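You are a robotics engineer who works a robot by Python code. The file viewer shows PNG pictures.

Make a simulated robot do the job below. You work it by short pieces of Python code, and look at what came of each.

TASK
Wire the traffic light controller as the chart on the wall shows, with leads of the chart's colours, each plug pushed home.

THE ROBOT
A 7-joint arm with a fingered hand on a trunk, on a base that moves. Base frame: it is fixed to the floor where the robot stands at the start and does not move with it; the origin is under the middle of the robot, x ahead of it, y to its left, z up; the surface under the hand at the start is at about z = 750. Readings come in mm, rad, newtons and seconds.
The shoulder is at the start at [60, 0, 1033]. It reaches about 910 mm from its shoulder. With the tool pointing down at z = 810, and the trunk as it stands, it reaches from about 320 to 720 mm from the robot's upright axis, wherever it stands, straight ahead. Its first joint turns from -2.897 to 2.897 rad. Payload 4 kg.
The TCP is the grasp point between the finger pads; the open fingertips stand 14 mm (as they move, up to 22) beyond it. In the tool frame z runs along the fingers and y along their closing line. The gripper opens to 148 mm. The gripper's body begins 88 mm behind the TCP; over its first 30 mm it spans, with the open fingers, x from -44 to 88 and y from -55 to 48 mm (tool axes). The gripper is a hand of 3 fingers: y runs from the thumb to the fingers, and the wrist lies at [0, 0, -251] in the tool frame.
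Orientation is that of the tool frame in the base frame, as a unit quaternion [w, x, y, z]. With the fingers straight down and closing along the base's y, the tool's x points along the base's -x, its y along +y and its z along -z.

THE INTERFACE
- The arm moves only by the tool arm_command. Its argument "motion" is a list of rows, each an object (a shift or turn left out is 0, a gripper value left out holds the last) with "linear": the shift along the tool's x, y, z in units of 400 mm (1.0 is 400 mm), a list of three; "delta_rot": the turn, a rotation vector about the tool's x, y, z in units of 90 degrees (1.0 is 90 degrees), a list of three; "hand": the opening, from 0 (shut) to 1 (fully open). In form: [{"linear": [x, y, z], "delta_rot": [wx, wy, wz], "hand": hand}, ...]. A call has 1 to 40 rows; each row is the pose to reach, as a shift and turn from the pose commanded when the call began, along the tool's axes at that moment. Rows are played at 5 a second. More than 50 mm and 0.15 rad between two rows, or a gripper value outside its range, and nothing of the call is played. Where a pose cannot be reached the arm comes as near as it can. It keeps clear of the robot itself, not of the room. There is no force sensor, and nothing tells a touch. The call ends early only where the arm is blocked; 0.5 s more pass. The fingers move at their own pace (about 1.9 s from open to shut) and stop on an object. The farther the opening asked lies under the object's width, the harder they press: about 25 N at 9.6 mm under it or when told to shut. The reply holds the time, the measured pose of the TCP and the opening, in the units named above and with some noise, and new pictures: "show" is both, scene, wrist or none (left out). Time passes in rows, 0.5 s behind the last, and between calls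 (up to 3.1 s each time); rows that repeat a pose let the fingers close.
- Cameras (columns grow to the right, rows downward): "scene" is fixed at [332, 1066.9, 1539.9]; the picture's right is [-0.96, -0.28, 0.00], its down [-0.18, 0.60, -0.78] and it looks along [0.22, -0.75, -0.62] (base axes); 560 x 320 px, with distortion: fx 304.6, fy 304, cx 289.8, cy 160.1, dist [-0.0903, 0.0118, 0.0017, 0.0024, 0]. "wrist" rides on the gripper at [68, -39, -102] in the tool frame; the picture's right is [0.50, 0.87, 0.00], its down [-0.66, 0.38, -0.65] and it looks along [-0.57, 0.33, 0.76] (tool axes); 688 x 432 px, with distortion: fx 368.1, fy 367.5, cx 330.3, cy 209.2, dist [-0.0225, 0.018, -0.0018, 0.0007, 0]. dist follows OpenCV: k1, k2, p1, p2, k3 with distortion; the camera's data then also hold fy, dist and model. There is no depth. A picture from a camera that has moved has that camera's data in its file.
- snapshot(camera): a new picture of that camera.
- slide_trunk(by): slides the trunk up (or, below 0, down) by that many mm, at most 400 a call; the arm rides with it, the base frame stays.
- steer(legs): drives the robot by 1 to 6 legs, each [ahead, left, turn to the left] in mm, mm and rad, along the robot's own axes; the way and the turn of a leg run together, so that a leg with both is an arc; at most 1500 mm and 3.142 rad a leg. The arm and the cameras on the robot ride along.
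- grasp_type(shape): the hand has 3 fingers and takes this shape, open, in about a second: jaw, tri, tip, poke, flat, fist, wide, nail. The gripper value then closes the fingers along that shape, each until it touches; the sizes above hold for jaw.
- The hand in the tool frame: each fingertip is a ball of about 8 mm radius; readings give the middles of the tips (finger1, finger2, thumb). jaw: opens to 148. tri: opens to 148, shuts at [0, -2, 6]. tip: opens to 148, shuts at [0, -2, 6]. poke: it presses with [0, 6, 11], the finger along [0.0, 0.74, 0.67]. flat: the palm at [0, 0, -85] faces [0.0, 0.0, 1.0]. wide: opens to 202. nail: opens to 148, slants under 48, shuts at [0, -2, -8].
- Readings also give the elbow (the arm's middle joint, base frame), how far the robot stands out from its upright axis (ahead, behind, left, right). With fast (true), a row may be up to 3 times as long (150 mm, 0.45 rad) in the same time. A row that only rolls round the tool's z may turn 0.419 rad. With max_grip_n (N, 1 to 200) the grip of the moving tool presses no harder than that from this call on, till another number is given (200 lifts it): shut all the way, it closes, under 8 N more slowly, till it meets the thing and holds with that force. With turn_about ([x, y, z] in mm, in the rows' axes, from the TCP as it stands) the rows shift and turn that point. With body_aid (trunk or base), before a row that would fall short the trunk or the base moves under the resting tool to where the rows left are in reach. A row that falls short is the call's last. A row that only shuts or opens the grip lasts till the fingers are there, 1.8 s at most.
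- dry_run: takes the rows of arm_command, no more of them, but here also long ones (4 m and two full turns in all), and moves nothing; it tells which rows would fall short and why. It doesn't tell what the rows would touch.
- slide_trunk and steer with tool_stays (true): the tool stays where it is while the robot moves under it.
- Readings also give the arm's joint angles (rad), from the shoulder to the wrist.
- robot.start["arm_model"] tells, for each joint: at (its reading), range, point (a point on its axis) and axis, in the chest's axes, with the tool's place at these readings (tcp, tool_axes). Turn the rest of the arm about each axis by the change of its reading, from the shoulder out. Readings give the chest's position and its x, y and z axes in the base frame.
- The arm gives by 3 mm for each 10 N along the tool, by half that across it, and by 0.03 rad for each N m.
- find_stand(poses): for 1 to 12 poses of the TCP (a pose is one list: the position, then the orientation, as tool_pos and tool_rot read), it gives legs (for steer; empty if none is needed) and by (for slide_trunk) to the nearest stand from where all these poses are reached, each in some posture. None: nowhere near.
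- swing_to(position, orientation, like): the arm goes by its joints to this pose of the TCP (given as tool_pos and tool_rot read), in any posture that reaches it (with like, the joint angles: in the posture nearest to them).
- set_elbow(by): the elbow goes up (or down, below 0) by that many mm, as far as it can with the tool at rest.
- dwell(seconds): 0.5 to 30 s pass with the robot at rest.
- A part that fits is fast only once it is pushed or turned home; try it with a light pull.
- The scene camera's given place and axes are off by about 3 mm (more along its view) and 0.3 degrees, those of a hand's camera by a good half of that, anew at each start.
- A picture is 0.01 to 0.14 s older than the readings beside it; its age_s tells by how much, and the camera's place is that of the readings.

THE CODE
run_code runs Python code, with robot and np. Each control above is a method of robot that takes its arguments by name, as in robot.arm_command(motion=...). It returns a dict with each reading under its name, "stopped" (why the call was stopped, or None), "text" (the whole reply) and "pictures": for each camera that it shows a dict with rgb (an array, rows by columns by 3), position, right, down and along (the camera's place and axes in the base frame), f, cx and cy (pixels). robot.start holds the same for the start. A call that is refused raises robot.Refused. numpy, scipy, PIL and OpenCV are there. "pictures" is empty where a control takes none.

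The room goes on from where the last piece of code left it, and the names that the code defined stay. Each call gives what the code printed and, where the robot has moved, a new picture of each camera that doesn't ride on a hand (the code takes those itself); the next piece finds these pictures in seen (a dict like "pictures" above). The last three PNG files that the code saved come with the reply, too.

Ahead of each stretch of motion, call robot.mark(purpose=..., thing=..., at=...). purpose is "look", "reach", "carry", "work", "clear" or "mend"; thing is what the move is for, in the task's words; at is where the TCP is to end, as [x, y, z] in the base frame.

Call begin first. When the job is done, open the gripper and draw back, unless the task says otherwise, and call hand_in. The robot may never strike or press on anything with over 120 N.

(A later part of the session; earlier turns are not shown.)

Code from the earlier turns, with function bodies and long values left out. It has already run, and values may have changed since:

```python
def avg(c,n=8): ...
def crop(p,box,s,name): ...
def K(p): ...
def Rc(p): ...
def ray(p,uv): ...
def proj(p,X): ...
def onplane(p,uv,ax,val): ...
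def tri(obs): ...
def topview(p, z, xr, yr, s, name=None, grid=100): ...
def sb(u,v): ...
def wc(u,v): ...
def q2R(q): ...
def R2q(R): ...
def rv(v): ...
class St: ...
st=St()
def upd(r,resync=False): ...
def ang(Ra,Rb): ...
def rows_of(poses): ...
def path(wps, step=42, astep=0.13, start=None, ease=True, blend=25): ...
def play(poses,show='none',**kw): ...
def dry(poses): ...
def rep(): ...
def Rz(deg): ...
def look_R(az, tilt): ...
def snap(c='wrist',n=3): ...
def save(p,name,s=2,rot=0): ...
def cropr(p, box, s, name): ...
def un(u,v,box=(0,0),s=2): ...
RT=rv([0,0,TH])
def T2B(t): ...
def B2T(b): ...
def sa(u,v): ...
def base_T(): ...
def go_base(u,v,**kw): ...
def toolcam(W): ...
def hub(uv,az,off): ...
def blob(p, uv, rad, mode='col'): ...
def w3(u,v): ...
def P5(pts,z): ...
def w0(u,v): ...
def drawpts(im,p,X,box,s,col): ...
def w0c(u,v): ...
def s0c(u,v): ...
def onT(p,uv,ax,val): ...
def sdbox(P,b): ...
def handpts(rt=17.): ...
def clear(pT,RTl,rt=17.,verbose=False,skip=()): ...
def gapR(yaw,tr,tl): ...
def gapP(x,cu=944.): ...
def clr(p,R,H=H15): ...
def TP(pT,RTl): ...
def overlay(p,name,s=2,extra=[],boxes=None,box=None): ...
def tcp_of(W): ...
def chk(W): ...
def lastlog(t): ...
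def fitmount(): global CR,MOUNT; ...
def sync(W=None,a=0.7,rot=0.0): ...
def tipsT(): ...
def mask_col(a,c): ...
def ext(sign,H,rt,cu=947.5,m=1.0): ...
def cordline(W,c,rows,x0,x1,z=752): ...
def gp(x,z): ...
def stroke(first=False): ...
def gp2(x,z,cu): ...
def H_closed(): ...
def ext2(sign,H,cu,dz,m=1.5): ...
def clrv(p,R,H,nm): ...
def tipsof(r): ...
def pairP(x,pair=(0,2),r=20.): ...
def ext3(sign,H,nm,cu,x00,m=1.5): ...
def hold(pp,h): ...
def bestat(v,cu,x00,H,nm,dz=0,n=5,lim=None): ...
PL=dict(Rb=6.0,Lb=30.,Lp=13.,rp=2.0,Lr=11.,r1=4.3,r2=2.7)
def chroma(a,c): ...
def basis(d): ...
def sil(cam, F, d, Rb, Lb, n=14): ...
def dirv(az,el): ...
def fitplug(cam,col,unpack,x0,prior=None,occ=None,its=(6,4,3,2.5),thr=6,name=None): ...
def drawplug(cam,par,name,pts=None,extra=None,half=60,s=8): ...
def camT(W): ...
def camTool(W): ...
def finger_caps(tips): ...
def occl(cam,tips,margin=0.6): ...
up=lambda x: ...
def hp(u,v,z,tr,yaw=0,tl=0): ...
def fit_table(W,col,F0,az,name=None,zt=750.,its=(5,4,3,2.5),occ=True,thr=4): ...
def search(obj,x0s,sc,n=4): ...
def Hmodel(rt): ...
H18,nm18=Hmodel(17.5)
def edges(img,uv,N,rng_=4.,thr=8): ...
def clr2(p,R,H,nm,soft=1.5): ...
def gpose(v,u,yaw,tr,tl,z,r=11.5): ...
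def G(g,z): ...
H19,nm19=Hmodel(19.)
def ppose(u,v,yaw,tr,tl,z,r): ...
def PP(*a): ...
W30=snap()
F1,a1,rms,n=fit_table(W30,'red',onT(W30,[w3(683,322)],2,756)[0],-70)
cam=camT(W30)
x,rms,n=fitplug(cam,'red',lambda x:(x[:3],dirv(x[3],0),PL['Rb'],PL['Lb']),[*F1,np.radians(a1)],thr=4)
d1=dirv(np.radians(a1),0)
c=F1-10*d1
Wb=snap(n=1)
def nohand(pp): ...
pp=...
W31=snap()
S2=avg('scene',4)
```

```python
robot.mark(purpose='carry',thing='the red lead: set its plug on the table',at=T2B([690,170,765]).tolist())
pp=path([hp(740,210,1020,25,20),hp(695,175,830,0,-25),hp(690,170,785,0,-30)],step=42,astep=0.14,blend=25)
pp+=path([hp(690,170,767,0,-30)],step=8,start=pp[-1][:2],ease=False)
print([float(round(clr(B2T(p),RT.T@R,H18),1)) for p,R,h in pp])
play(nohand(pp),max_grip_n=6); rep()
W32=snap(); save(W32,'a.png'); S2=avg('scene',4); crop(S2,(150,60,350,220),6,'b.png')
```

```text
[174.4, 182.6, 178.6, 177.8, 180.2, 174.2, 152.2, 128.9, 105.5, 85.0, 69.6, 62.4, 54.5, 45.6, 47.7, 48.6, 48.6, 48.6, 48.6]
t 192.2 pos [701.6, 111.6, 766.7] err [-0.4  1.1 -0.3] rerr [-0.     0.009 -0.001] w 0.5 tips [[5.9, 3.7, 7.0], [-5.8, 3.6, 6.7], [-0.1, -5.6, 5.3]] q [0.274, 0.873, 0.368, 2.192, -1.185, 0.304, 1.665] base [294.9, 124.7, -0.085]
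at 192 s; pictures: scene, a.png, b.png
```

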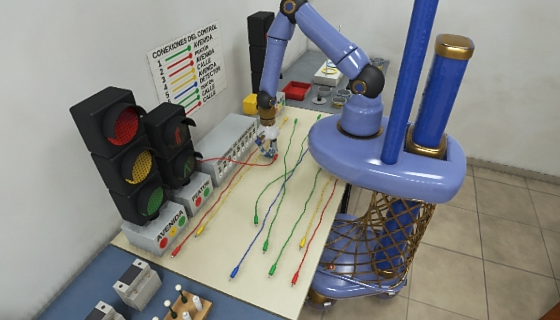

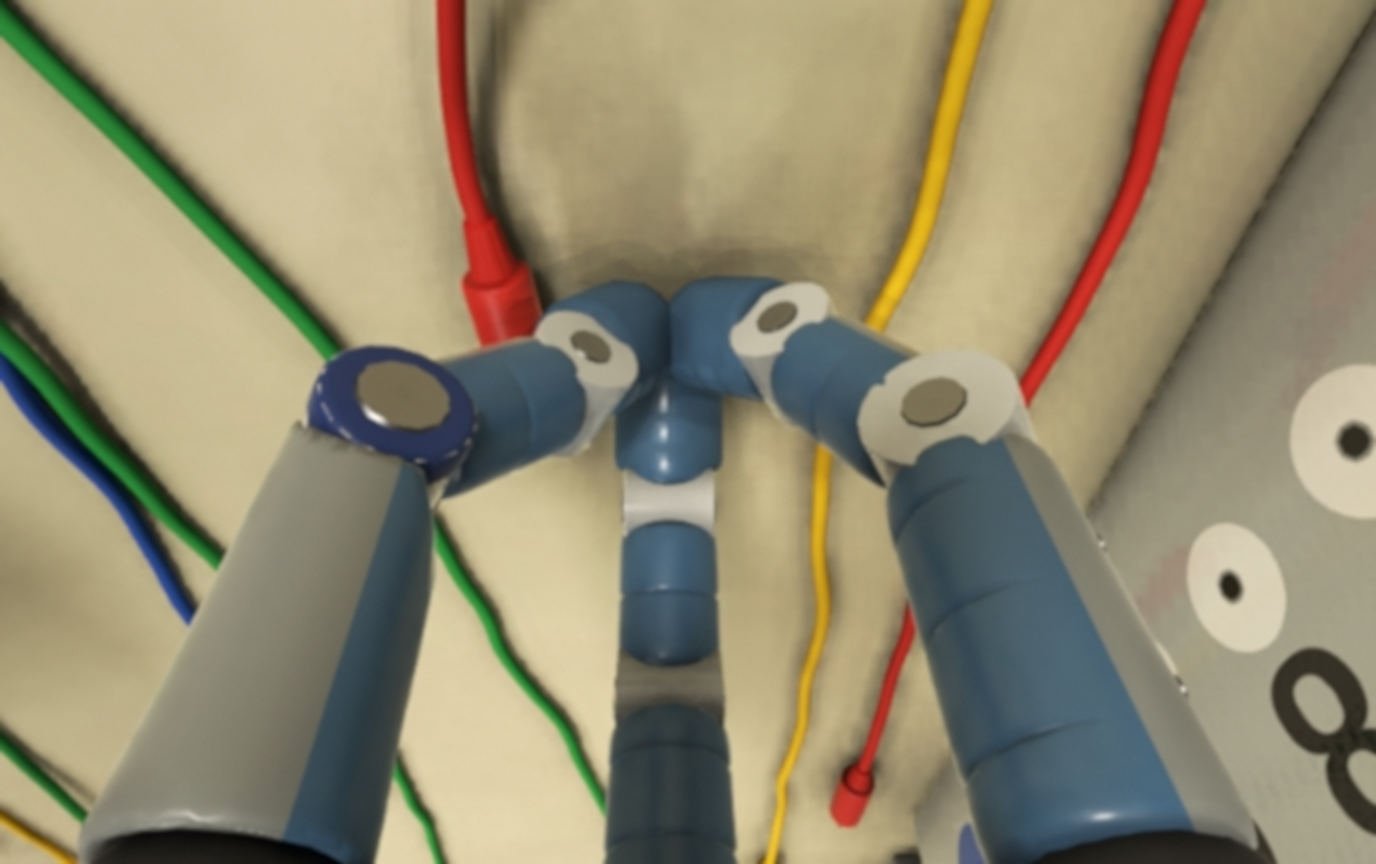

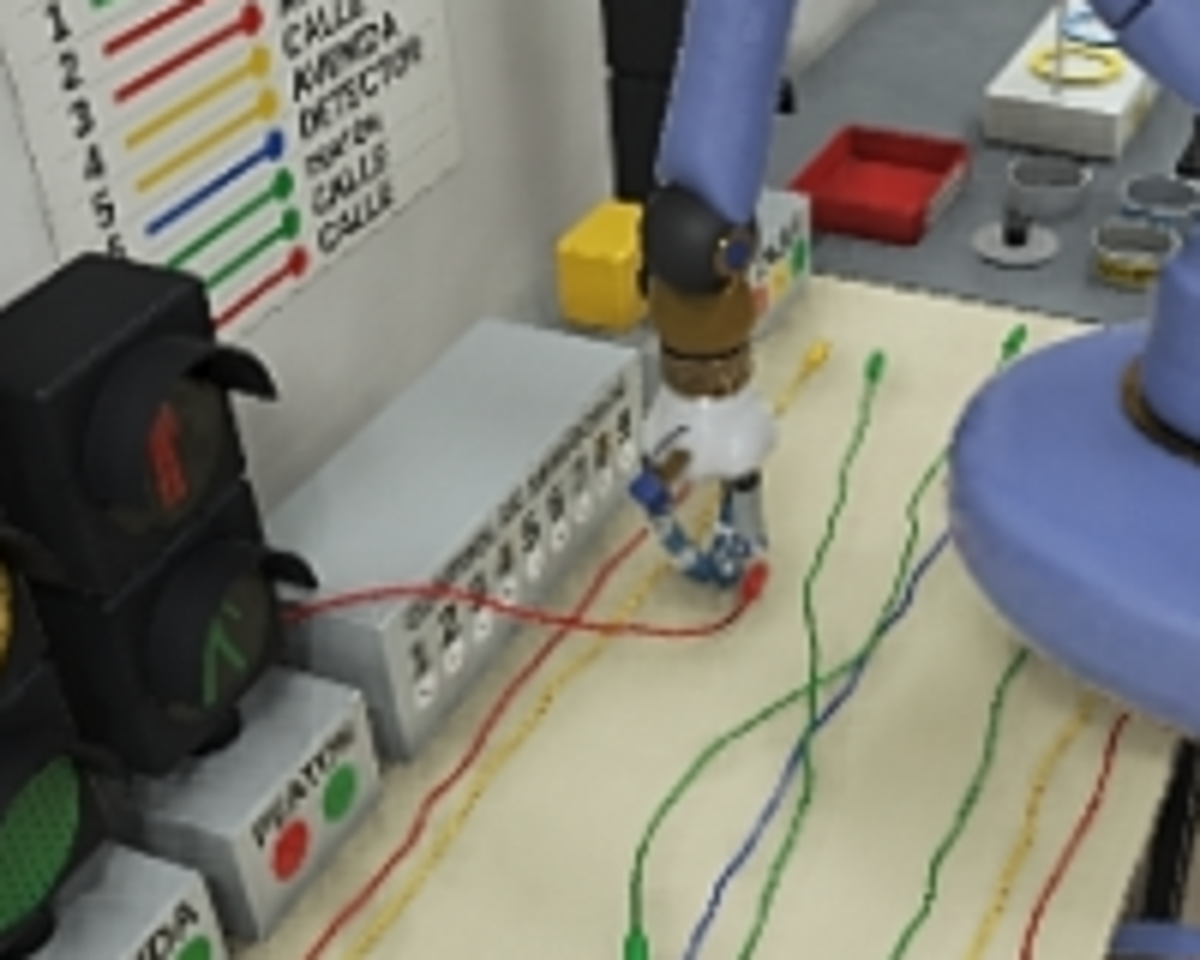

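```python
THETA=56.
ETOP=np.array([np.cos(np.pi/6),np.sin(np.pi/6),0]); EZ=np.array([0,0,1.])
def Gaxes(th=None):
    t=np.radians(THETA if th is None else th); a=EZ*np.sin(t)+ETOP*np.cos(t); up=-EZ*np.cos(t)+ETOP*np.sin(t)
    return np.array([a,np.cross(up,a),up]).T     # columns: forward, left, up in tool axes
MP=-7.25*ETOP+5.5*EZ
def gripR(az,pitch=0,roll=0,th=None): return Rz(az)@rv([0,-np.radians(pitch),0])@rv([np.radians(roll),0,0])@Gaxes(th).T
def gripP(pt,az,back=0,**k):
    R=gripR(az,**k); return TP(np.array(pt,float)-R@MP-back*R[:,2],R)
g=onT(W32,[w3(478,218),w3(496,278)],2,757); print(g.round(1))
cordpx=[(755,578),(735,622),(690,632),(620,628),(540,617),(440,592),(290,615)]
print(onT(S2,[(150+(u+.5)/6-.5,60+(v+.5)/6-.5) for u,v in cordpx[:3]],2,757).round(0))
d=g[1]-g[0]; az=np.degrees(np.arctan2(d[1],d[0])); print(az)
F0=g[1]+27*d/np.linalg.norm(d)
robot.mark(purpose='reach',thing='the plug of the red lead',at=T2B(g[1]).tolist())
play(hold(path([hp(680,175,870,0,-30)],step=40),20/148),max_grip_n=200); W33=snap(); save(W33,'a.png')
go_base(150,250); rep(); print(base_T())
pre=gripP(F0-21.5*dirv(np.radians(az),0)+[0,0,12],az,75)
pp=hold(path([pre]),20/148); print(len(pp),dry(pp)); print([float(round(clr(B2T(p),RT.T@R,H18),1)) for p,R,h in pp])
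```

```text
[[660.1 194.  757. ]
 [661.4 183.  757. ]]
[[666. 171. 757.]
 [659. 221. 757.]
 [683. 242. 757.]]
-83.30225340460962
t 195.4 pos [566.7, 228.0, 870.3] err [0. 0. 0.] rerr [0. 0. 0.] w 19.1 tips [[14.2, 8.4, 5.9], [-15.8, 8.7, 6.2], [-0.1, -18.2, 6.1]] q [0.541, 0.618, 0.707, 2.293, -0.86, 0.522, 1.384] base [170.0, 235.9, -0.087]
(array([149.23412216, 249.55557854]), -0.087)
18 every row is in reach
fingertips at the last pose, as now bent (base frame): [[674.0, 168.0, 831.0], [658.0, 182.0, 809.0], [689.0, 183.0, 809.0]]
[195.4, 189.2, 183.4, 178.0, 173.0, 168.3, 164.0, 159.2, 151.8, 141.4, 130.0, 118.9, 108.2, 98.0, 88.3, 79.2, 72.9, 70.1]
at 195 s; pictures: scene, a.png
```

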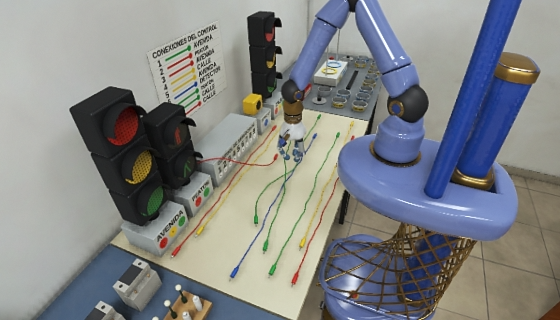

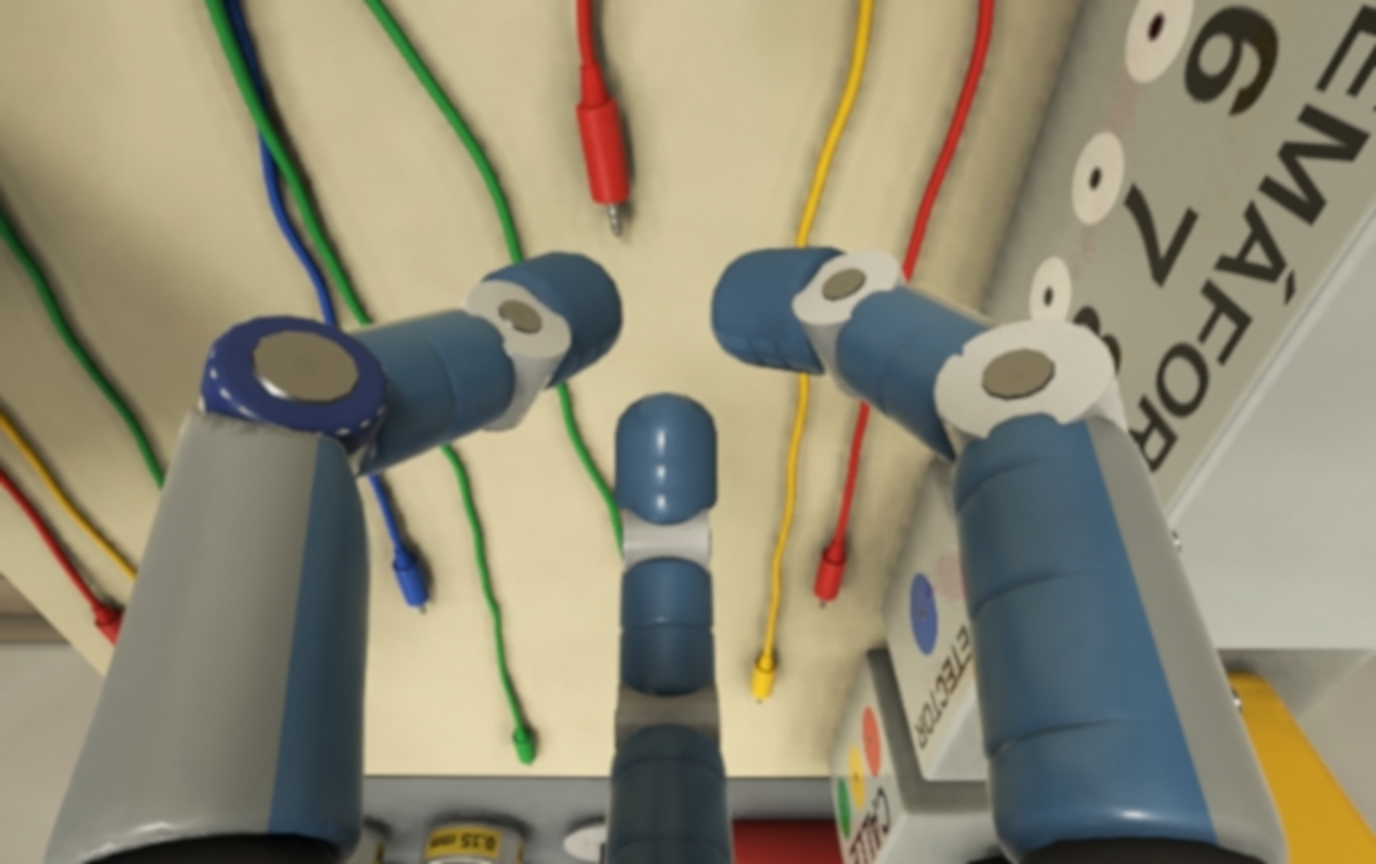

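```python
def snap(c='wrist',n=3):
    W=avg(c,n); W['tips']=st.r['fingertips']; W['cmd']=(st.p.copy(),st.R.copy()); W['meas']=(st.mp.copy(),st.mR.copy()); return W
F0,az,rms,n=fit_table(W33,'red',onT(W33,[w3(612,195)],2,756)[0],-83); print(F0,az,rms,n)
GR=21.5
pre=gripP(F0-GR*dirv(np.radians(az),0)+[0,0,8],az,55)
play(hold(path([pre]),20/148)); rep()
W34=snap(); chk(W34); save(W34,'a.png')
F1,a1,rms,n=fit_table(W34,'red',F0,az,'b.png',its=(10,7,4,3)); print(F1,a1,rms,n)
S2=avg('scene',4); crop(S2,(150,60,350,220),6,'c.png')
```

```text
[663.69491088 157.84293967 755.95      ] -83.70210237828718 0.47625626007456034 43
t 200.2 pos [673.0, 168.5, 803.0] err [-0.1  0.3 -0.8] rerr [ 0.001 -0.002 -0.001] w 19.2 tips [[14.2, 8.4, 5.9], [-15.8, 8.7, 6.2], [-0.1, -18.2, 6.1]] q [-1.227, 1.737, -1.192, 1.669, 0.703, 0.866, 2.592] base [170.3, 235.7, -0.087]
cam-tcp minus cmd [-0.4 -0.5 -0.2] rot [ 0.0022  0.0013 -0.003 ]  reading minus cmd [-0.1  0.3 -0.8]
[660.30121867 158.13572149 755.95      ] -84.27709947590543 0.2999349309220953 41
at 200 s; pictures: scene, a.png, b.png, c.png
```

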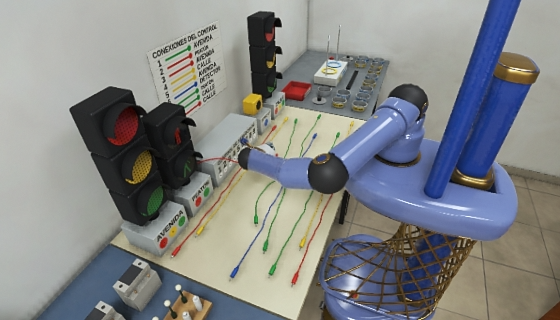

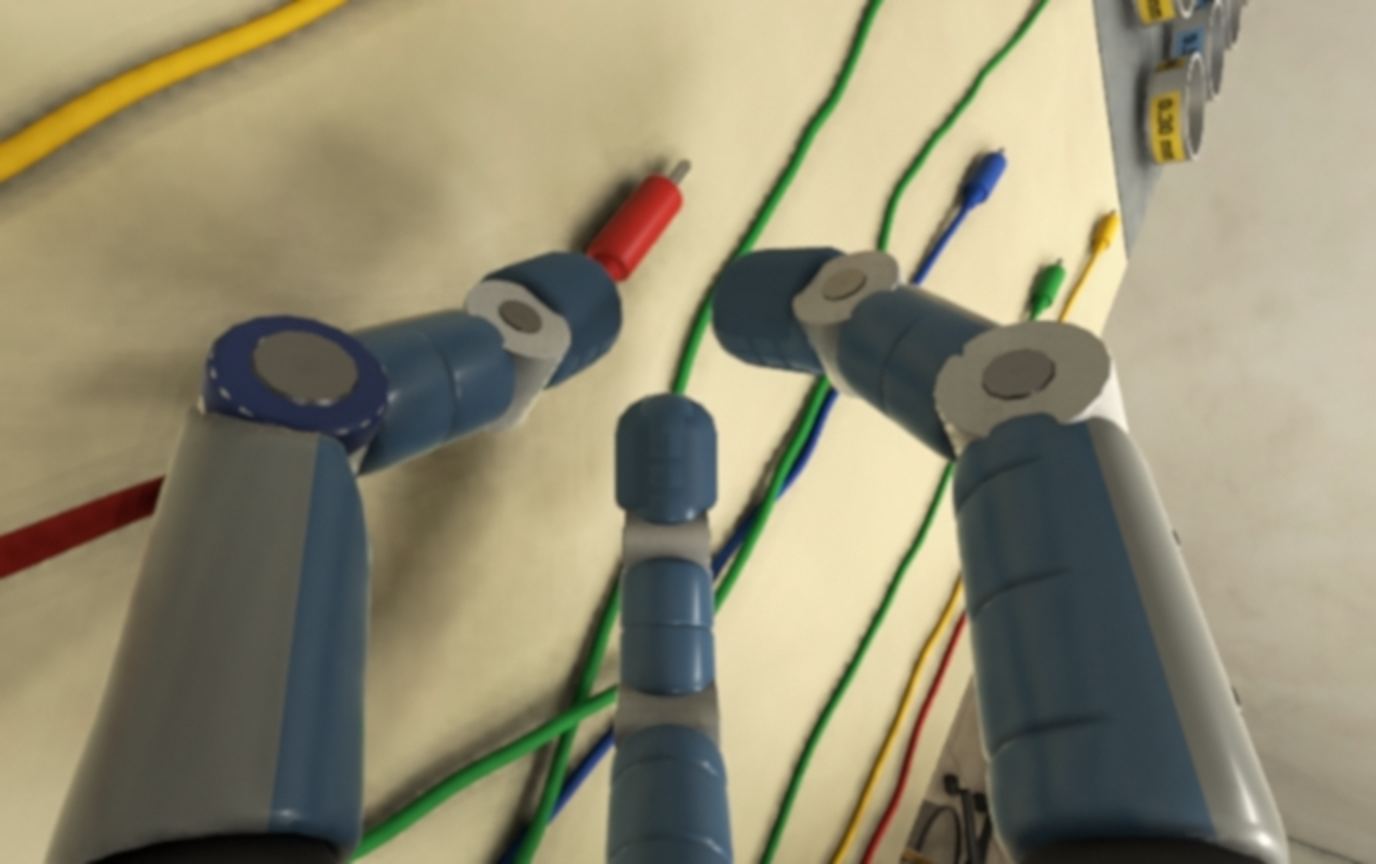

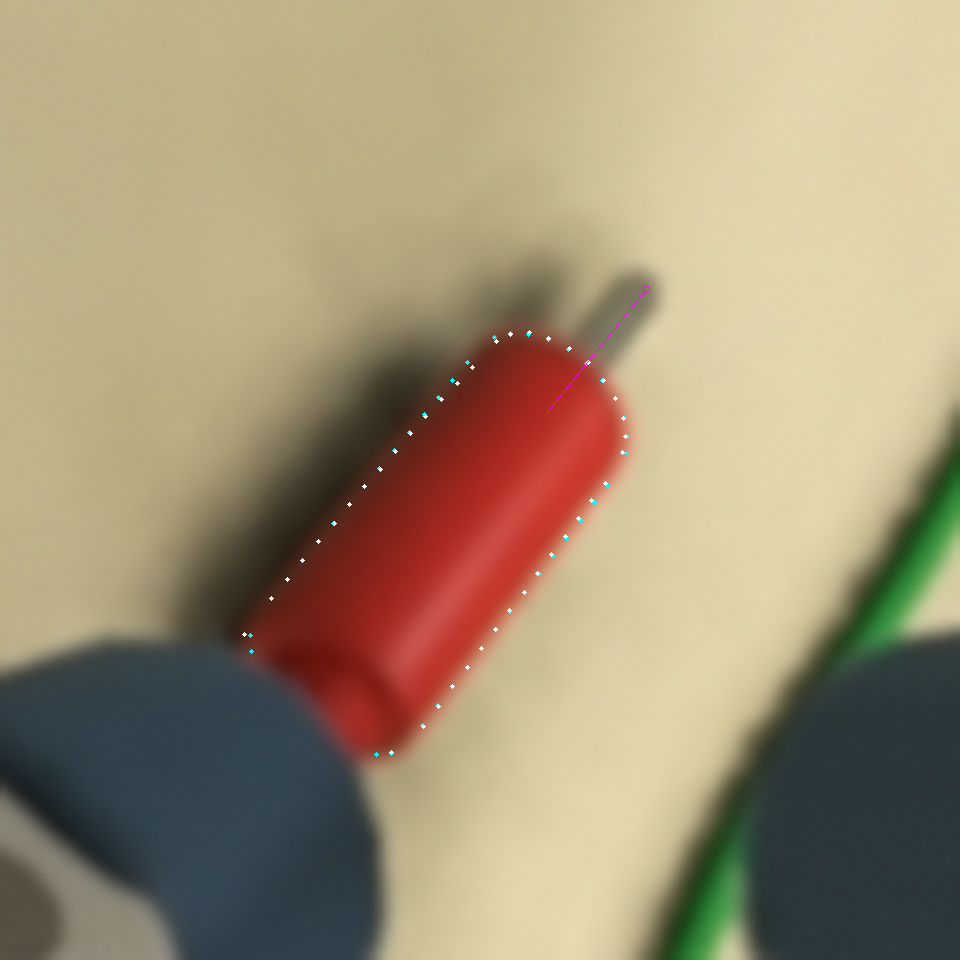

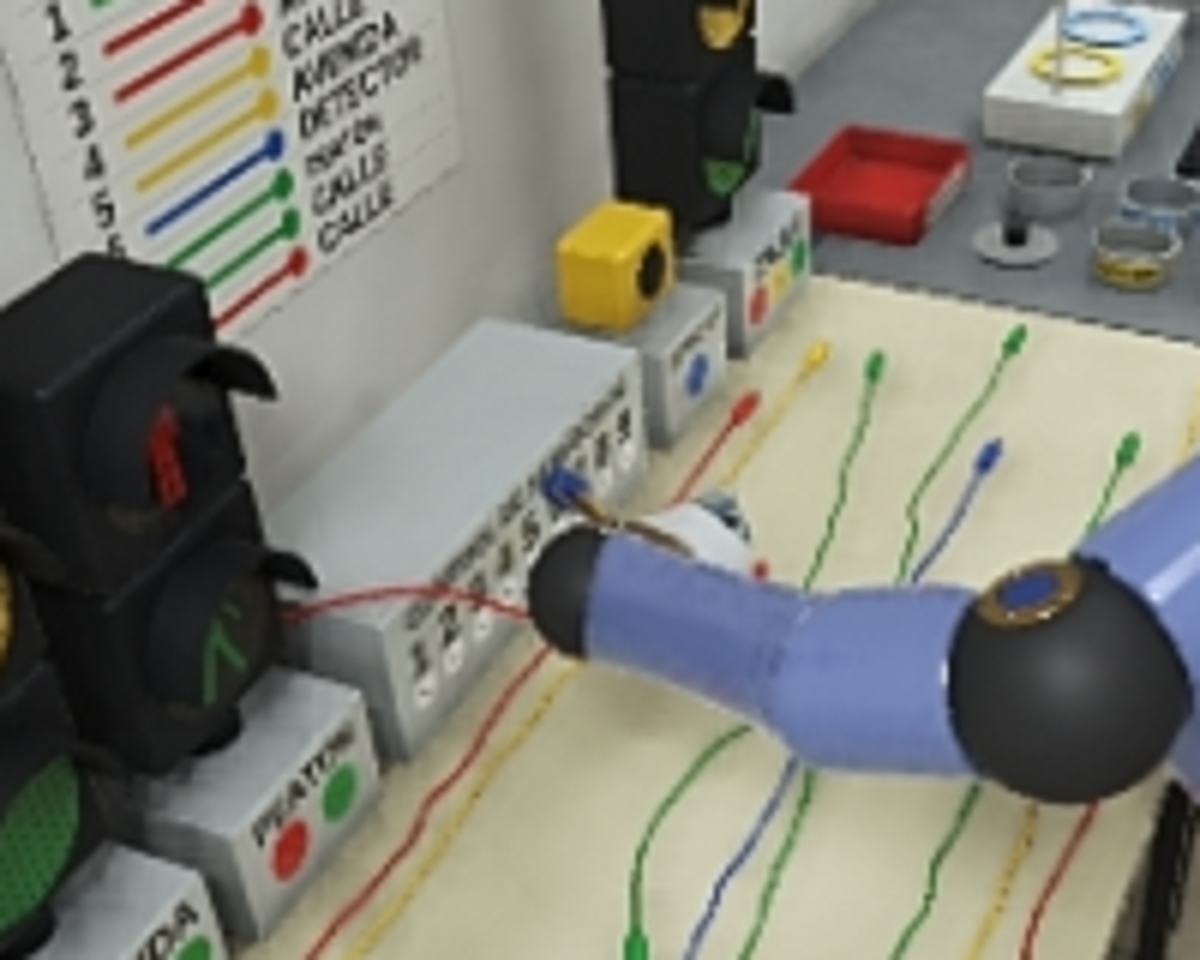

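```python
print(B2T(st.r['elbow']).round(0))
pre=gripP(F1-GR*dirv(np.radians(a1),0)+[0,0,14],a1,6)
play(hold(path([pre],step=25),21/148)); rep(); print(tipsT().tolist())
W35=snap(); chk(W35); save(W35,'a.png')
F2,a2,rms,n=fit_table(W35,'red',F1,a1,'b.png',its=(8,5,4,3)); print(F2,a2,rms,n)
cam=camT(W35); x,rms,n=fitplug(cam,'red',lambda x:(x[:3],dirv(x[3],x[4]),PL['Rb'],PL['Lb']),[*F2,np.radians(a2),0],thr=4,occ=occl(camTool(W35),W35['tips'],0.8)); print(x.round(2),rms,n)
```

```text
[ 355.  547. 1063.]
t 201.3 pos [670.8, 127.3, 782.7] err [-0.2 -0.8  0.3] rerr [ 0.001  0.001 -0.   ] w 19.2 tips [[14.2, 8.4, 5.9], [-15.8, 8.7, 6.2], [-0.1, -18.2, 6.1]] q [-1.154, 1.77, -1.159, 1.676, 0.731, 0.778, 2.566] base [170.3, 235.7, -0.087]
[[658.7, 170.0, 793.1], [642.1, 182.7, 771.5], [673.1, 185.8, 771.7]]
cam-tcp minus cmd [ 0.2 -0.9  1.7] rot [ 0.0007  0.0031 -0.0013]  reading minus cmd [-0.1 -0.9  0.3]
[660.56465932 157.2882459  755.95      ] -82.92974500424212 0.2218090976844823 27
[ 6.6171e+02  1.5952e+02  7.5820e+02 -1.4800e+00 -5.0000e-02] 0.16157771958886444 27
at 201 s; pictures: scene, a.png, b.png
```

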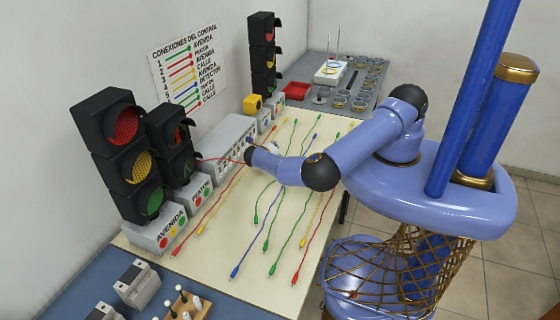

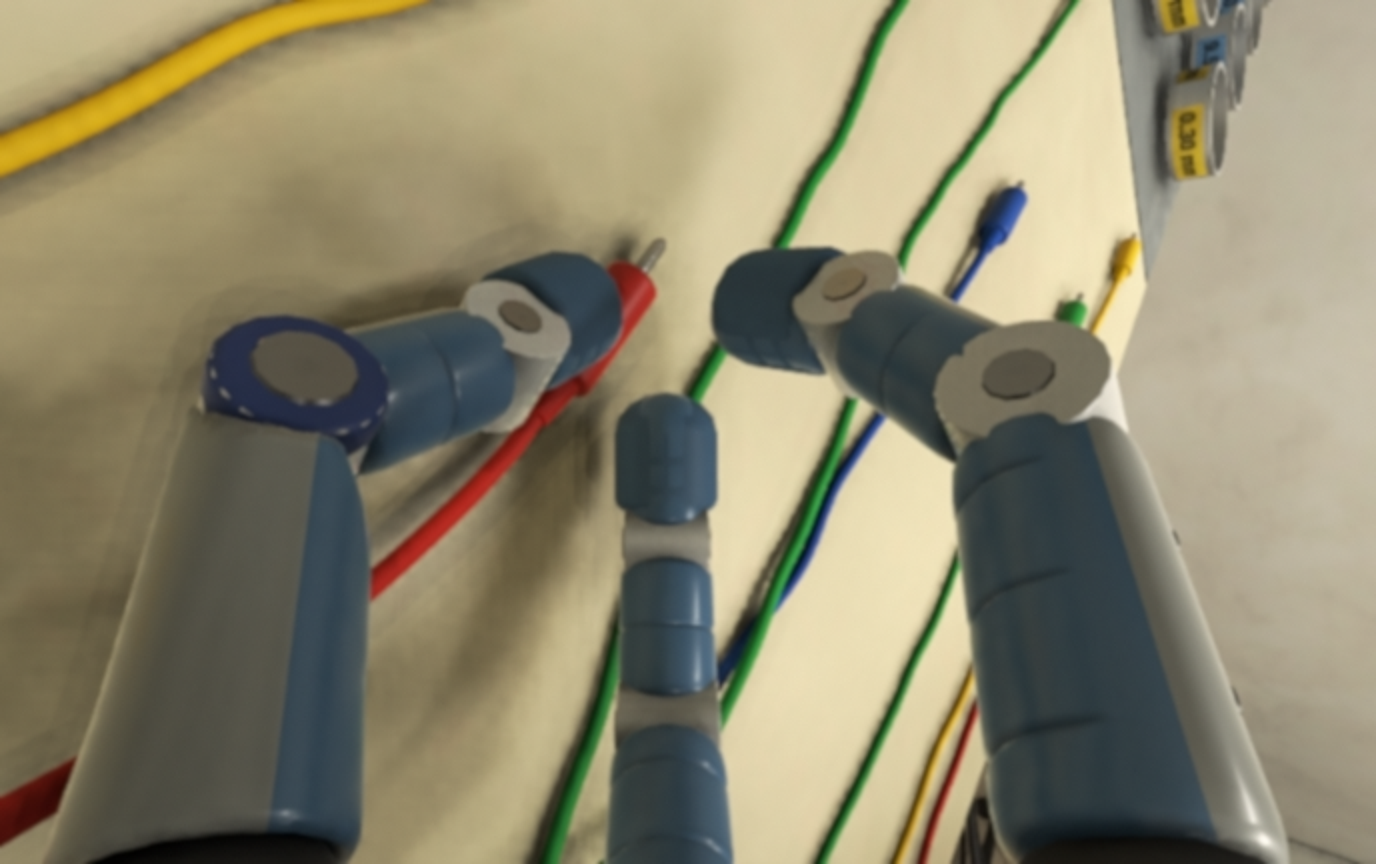

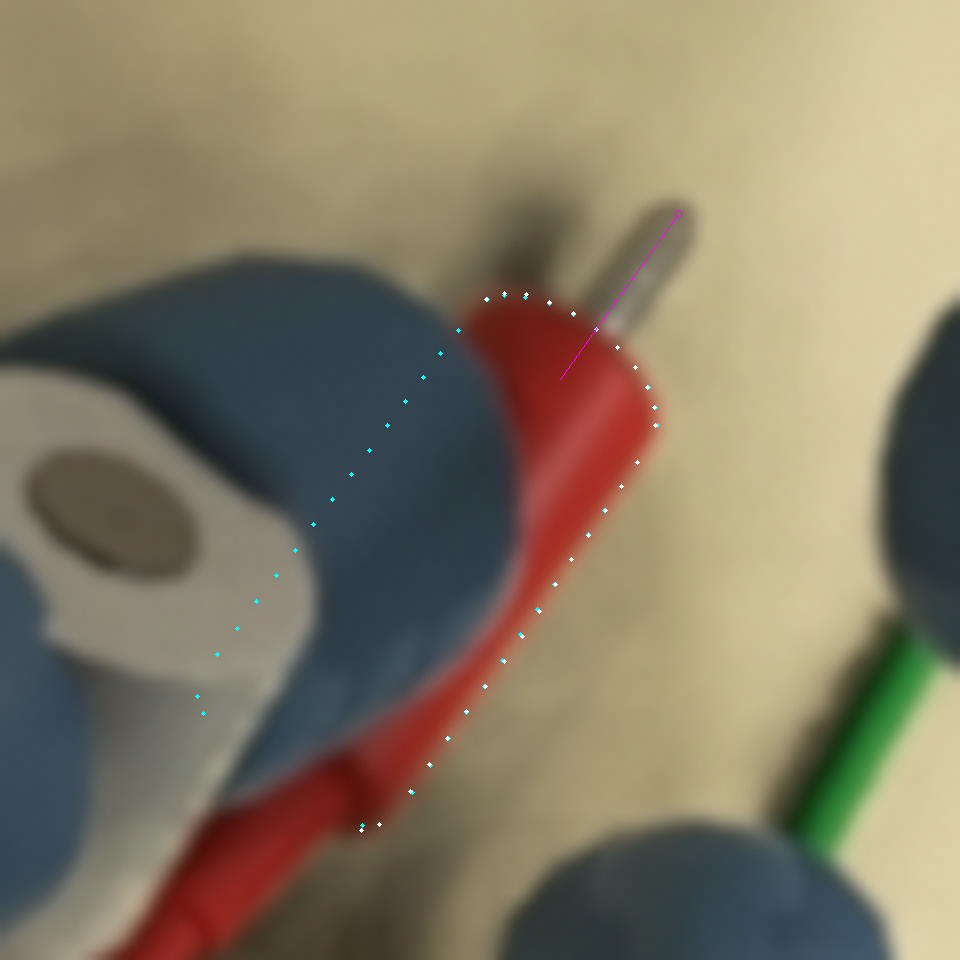

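```python
Fg=(F1+F2)/2; ag=-83.7
pt=Fg-GR*dirv(np.radians(ag),0); pt[2]=758.3
play(nohand(path([gripP(pt,ag)],step=6))); rep(); print(tipsT().tolist())
Wa=snap(n=1); save(Wa,'a.png')
pt2=pt+[0,0,-1.5]; P=gripP(pt2,ag)
play([(P[0],P[1],0.0)]*4,max_grip_n=8); rep(); print(tipsT().tolist())
Wb=snap(n=1); save(Wb,'b.png')
```

```text
t 202.7 pos [673.4, 122.7, 768.3] err [ 2.4 -0.   0.9] rerr [-0.001 -0.     0.   ] w 19.8 tips [[14.2, 8.4, 5.9], [-15.8, 8.7, 6.2], [-0.6, -17.1, 5.2]] q [-1.14, 1.796, -1.145, 1.655, 0.74, 0.757, 2.576] base [170.3, 235.7, -0.087]
[[661.8, 165.7, 778.7], [645.1, 178.1, 757.1], [674.8, 182.1, 757.9]]
t 203.9 pos [671.5, 123.5, 767.2] err [0.5 0.8 1.3] rerr [-0.001 -0.     0.   ] w 8.9 tips [[5.0, 1.9, 4.1], [-10.5, 7.8, 4.6], [-0.3, -12.5, 5.2]] q [-1.141, 1.799, -1.141, 1.655, 0.742, 0.756, 2.58] base [170.3, 235.7, -0.087]
[[660.0, 174.2, 769.3], [646.7, 178.2, 760.3], [669.2, 180.9, 758.9]]
at 204 s; pictures: scene, a.png, b.png
```

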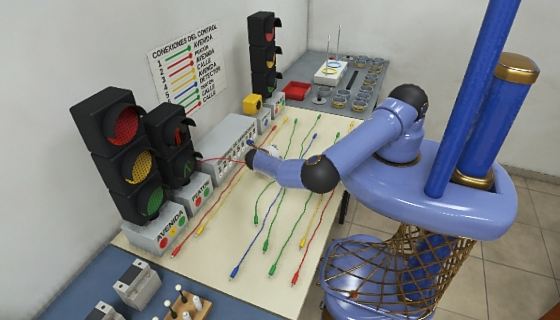

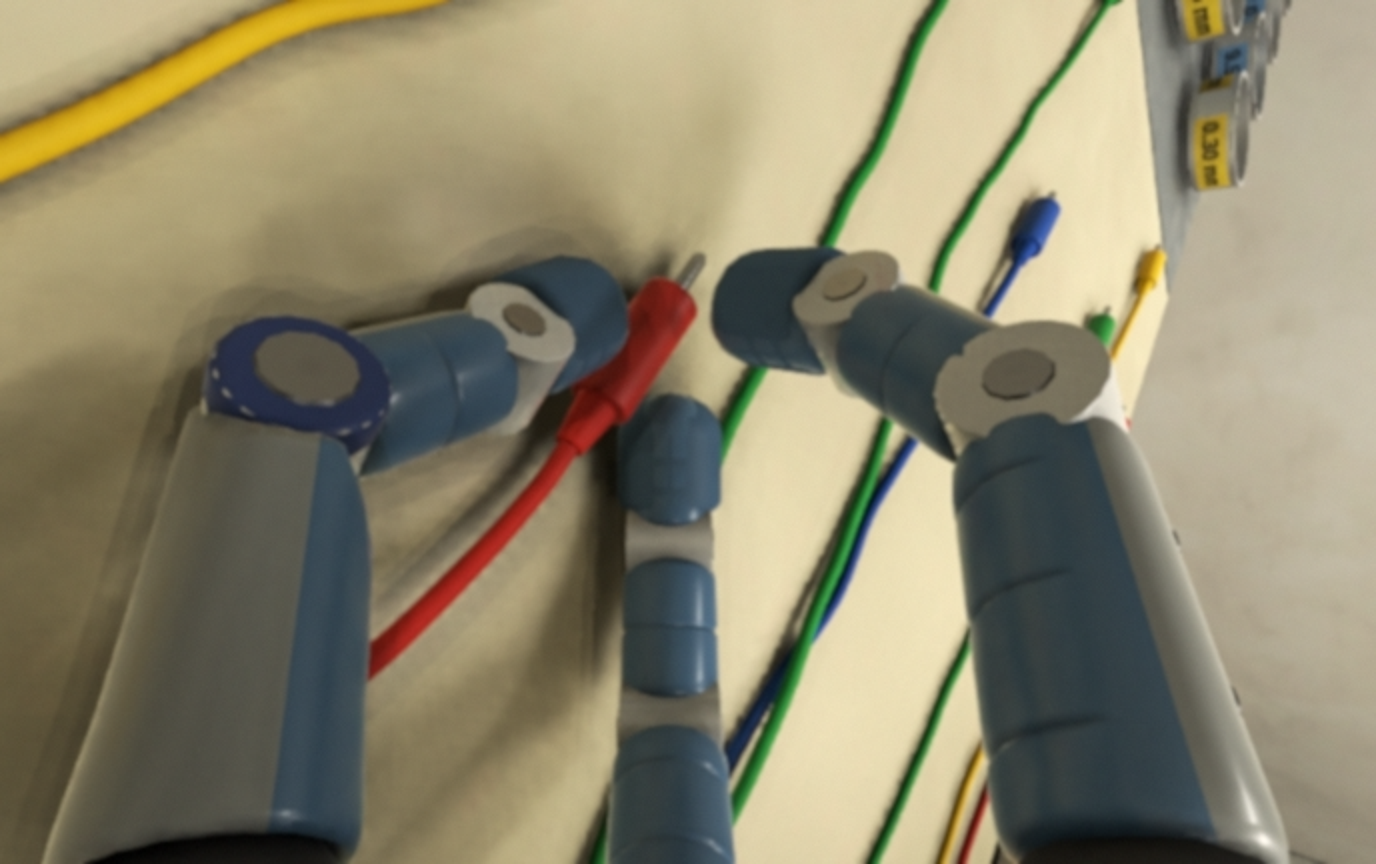

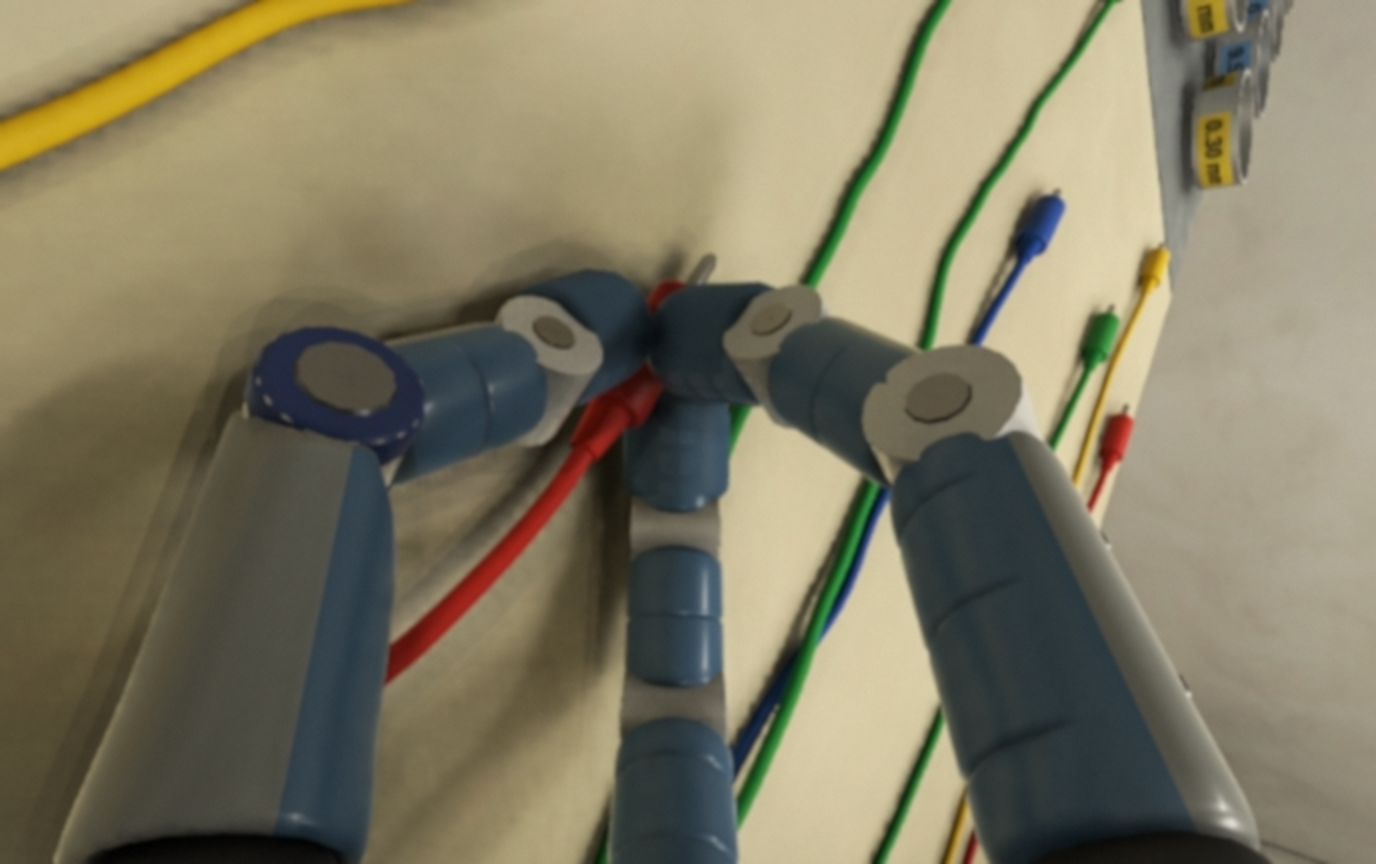

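```python
def pairinfo():
    t=np.array(st.r['fingertips']); A=Gaxes(); g=(t-MP)@A
    return f"w {st.r['grip_width']} sep {np.linalg.norm(t[1]-t[2]):.1f} top {g[0].round(1).tolist()} f2 {g[1].round(1).tolist()} th {g[2].round(1).tolist()}"
play([(st.p,st.R,5/148)]*2,max_grip_n=200); print(pairinfo(),tipsT().tolist())
r=robot.dwell(seconds=1.0); upd(r); print(pairinfo(),tipsT().tolist())
Wb=snap(n=1); save(Wb,'b.png')
```

```text
w 7.4 sep 23.5 top [5.8, 0.9, 11.2] f2 [1.6, -12.7, 2.0] th [0.2, 10.7, 0.8] [[660.0, 174.4, 769.4], [646.1, 177.1, 760.3], [669.2, 181.1, 759.0]]
w 7.4 sep 23.5 top [4.9, 0.6, 10.8] f2 [1.6, -12.7, 2.0] th [0.2, 10.7, 0.8] [[659.5, 175.3, 769.1], [646.0, 177.1, 760.4], [669.1, 181.1, 759.1]]
at 206 s; pictures: scene, b.png
```

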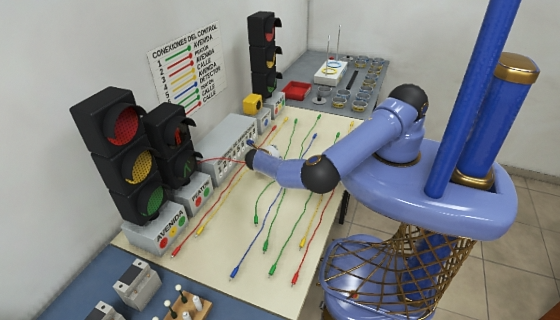

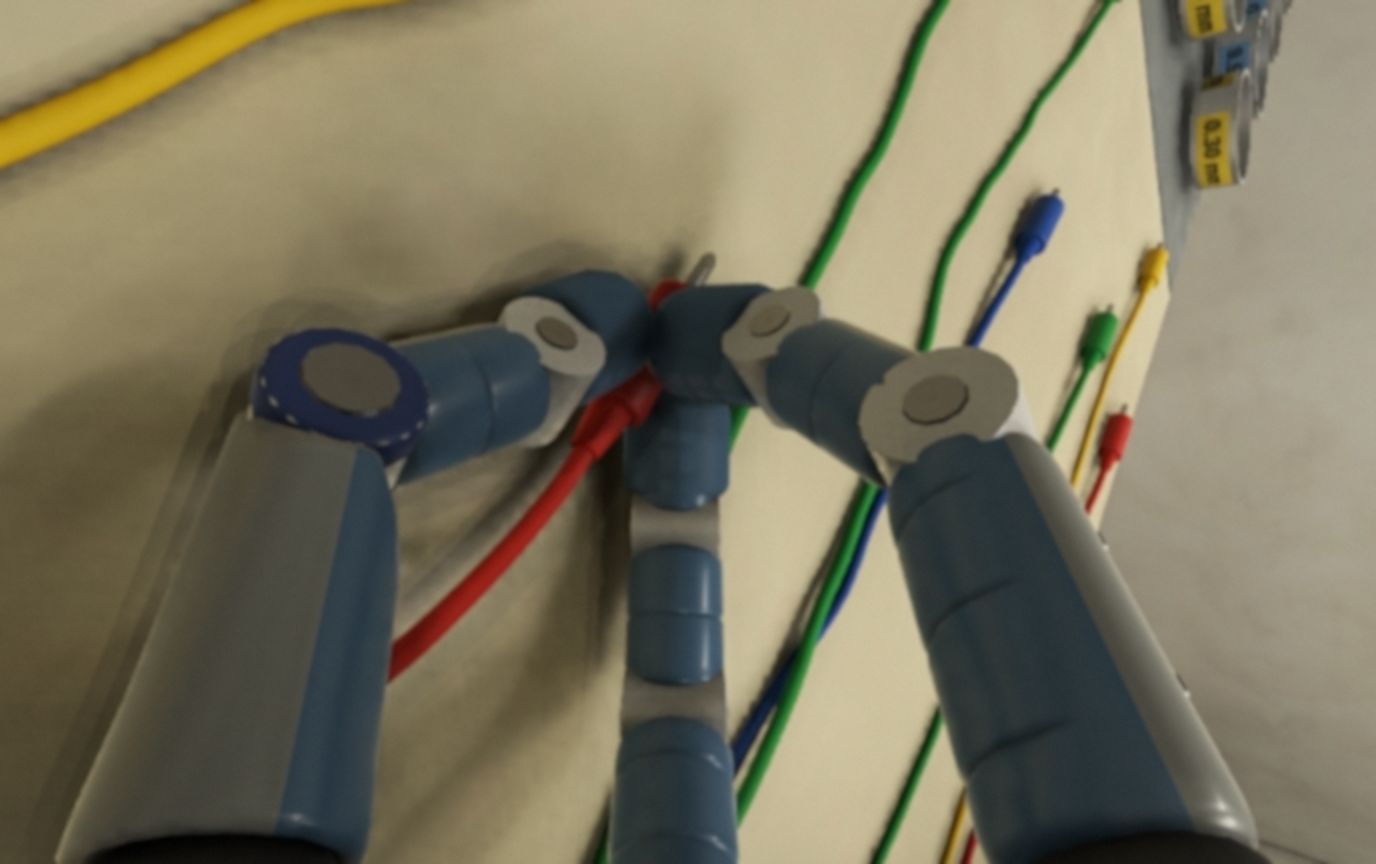

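```python
robot.mark(purpose='carry',thing='the red lead',at=T2B([680,220,900]).tolist())
pp=path([gripP(pt+[0,0,10],ag)],step=5,ease=False); pp+=path([gripP(pt+[5,15,60],ag)],step=20,start=pp[-1][:2])
play(nohand(pp)); print(pairinfo(),tipsT().tolist())
W36=snap(); save(W36,'a.png'); crop(W36,(270,105,390,245),8,'b.png')
```

```text
w 7.3 sep 23.1 top [4.9, 0.6, 10.8] f2 [0.6, -12.5, 1.3] th [1.1, 10.6, 1.0] [[666.0, 189.0, 830.1], [652.5, 191.8, 820.6], [675.6, 193.8, 820.3]]
at 208 s; pictures: scene, a.png, b.png
```

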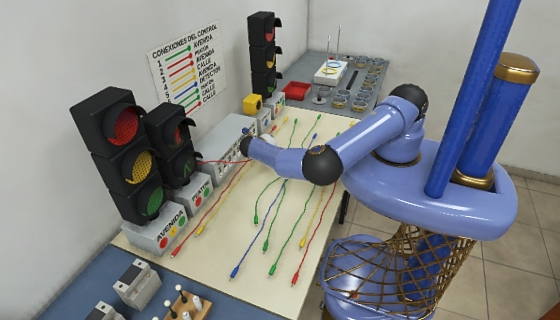

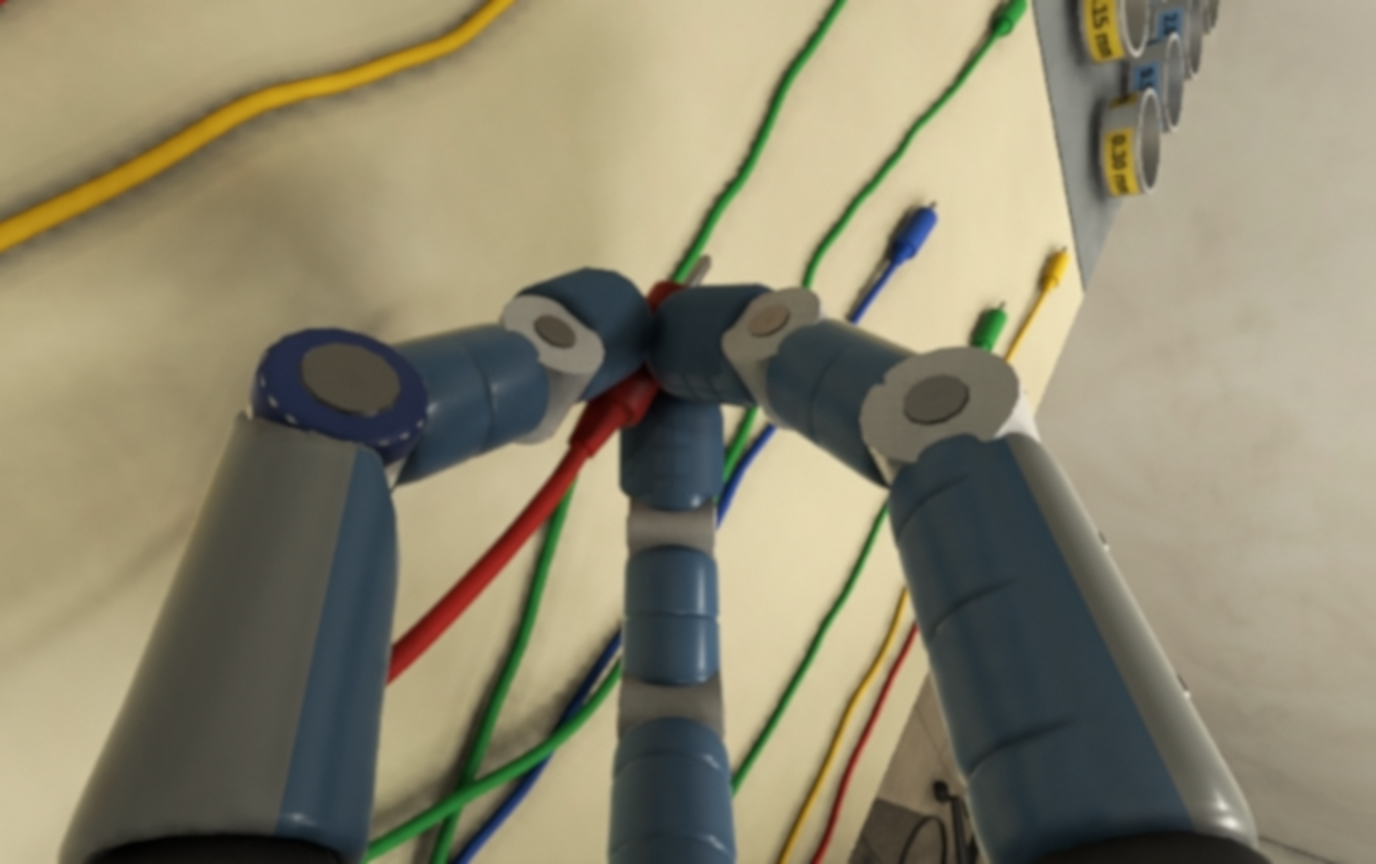

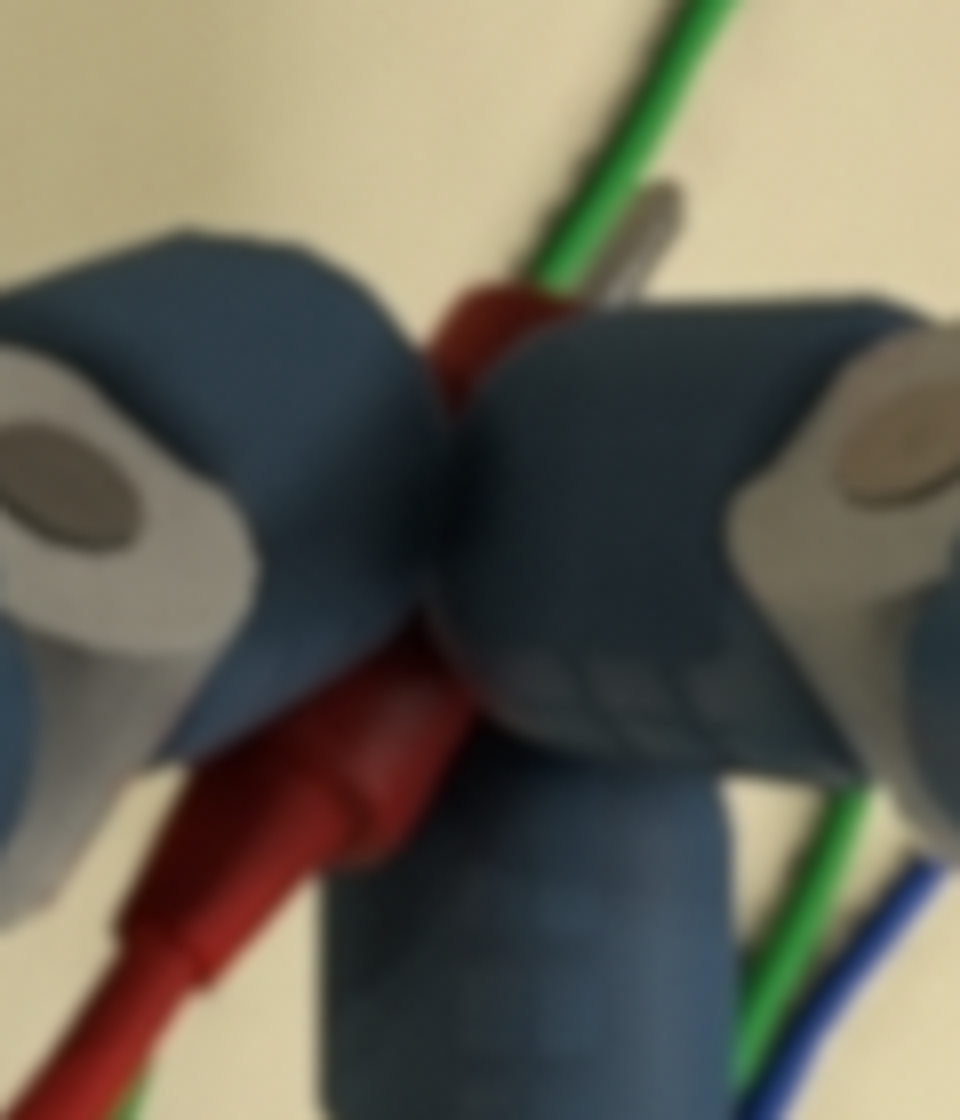

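```python
robot.mark(purpose='carry',thing='the red lead: draw its other end out from behind the controller',at=T2B([790,310,1660]).tolist())
pp=path([gripP([700,250,1000],-45,pitch=10),gripP([770,300,1250],-10,pitch=30),gripP([800,320,1420],0,pitch=42)],step=36,astep=0.12)
print([float(round(clr(B2T(p),RT.T@R,H18),1)) for p,R,h in pp]); print(dry(pp+[gripP([800,320,1670],0,pitch=55)]))
play(nohand(pp)); rep(); print(pairinfo(),B2T(st.r['elbow']).round(0))
W=snap(n=1); crop(W,(270,105,390,245),6,'a.png'); S2=avg('scene',4); crop(S2,(110,0,350,220),5,'b.png')
```

```text
[79.3, 81.4, 89.7, 102.3, 115.2, 108.4, 104.0, 105.3, 114.2, 126.6, 126.6, 133.7, 146.9, 165.2, 187.7, 202.7, 197.1, 191.6, 186.8, 184.5]
every row is in reach
fingertips at the last pose, as now bent (base frame): [[821.0, 251.0, 1680.0], [825.0, 237.0, 1671.0], [828.0, 260.0, 1671.0]]
t 212.3 pos [819.7, 248.8, 1423.7] err [ 1.7 -2.3 -2.7] rerr [ 0.004  0.003 -0.001] w 4.9 tips [[9.5, 4.7, 5.6], [-8.8, 4.8, 6.0], [0.6, -11.2, 6.0]] q [-1.662, 0.443, -1.787, 1.95, -0.171, -0.469, 1.655] base [170.3, 235.7, -0.087]
w 4.9 sep 18.6 top [10.1, 0.7, 14.7] f2 [1.5, -8.6, 1.4] th [1.6, 10.0, 1.5] [ 236.  390. 1438.]
at 212 s; pictures: scene, a.png, b.png
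```

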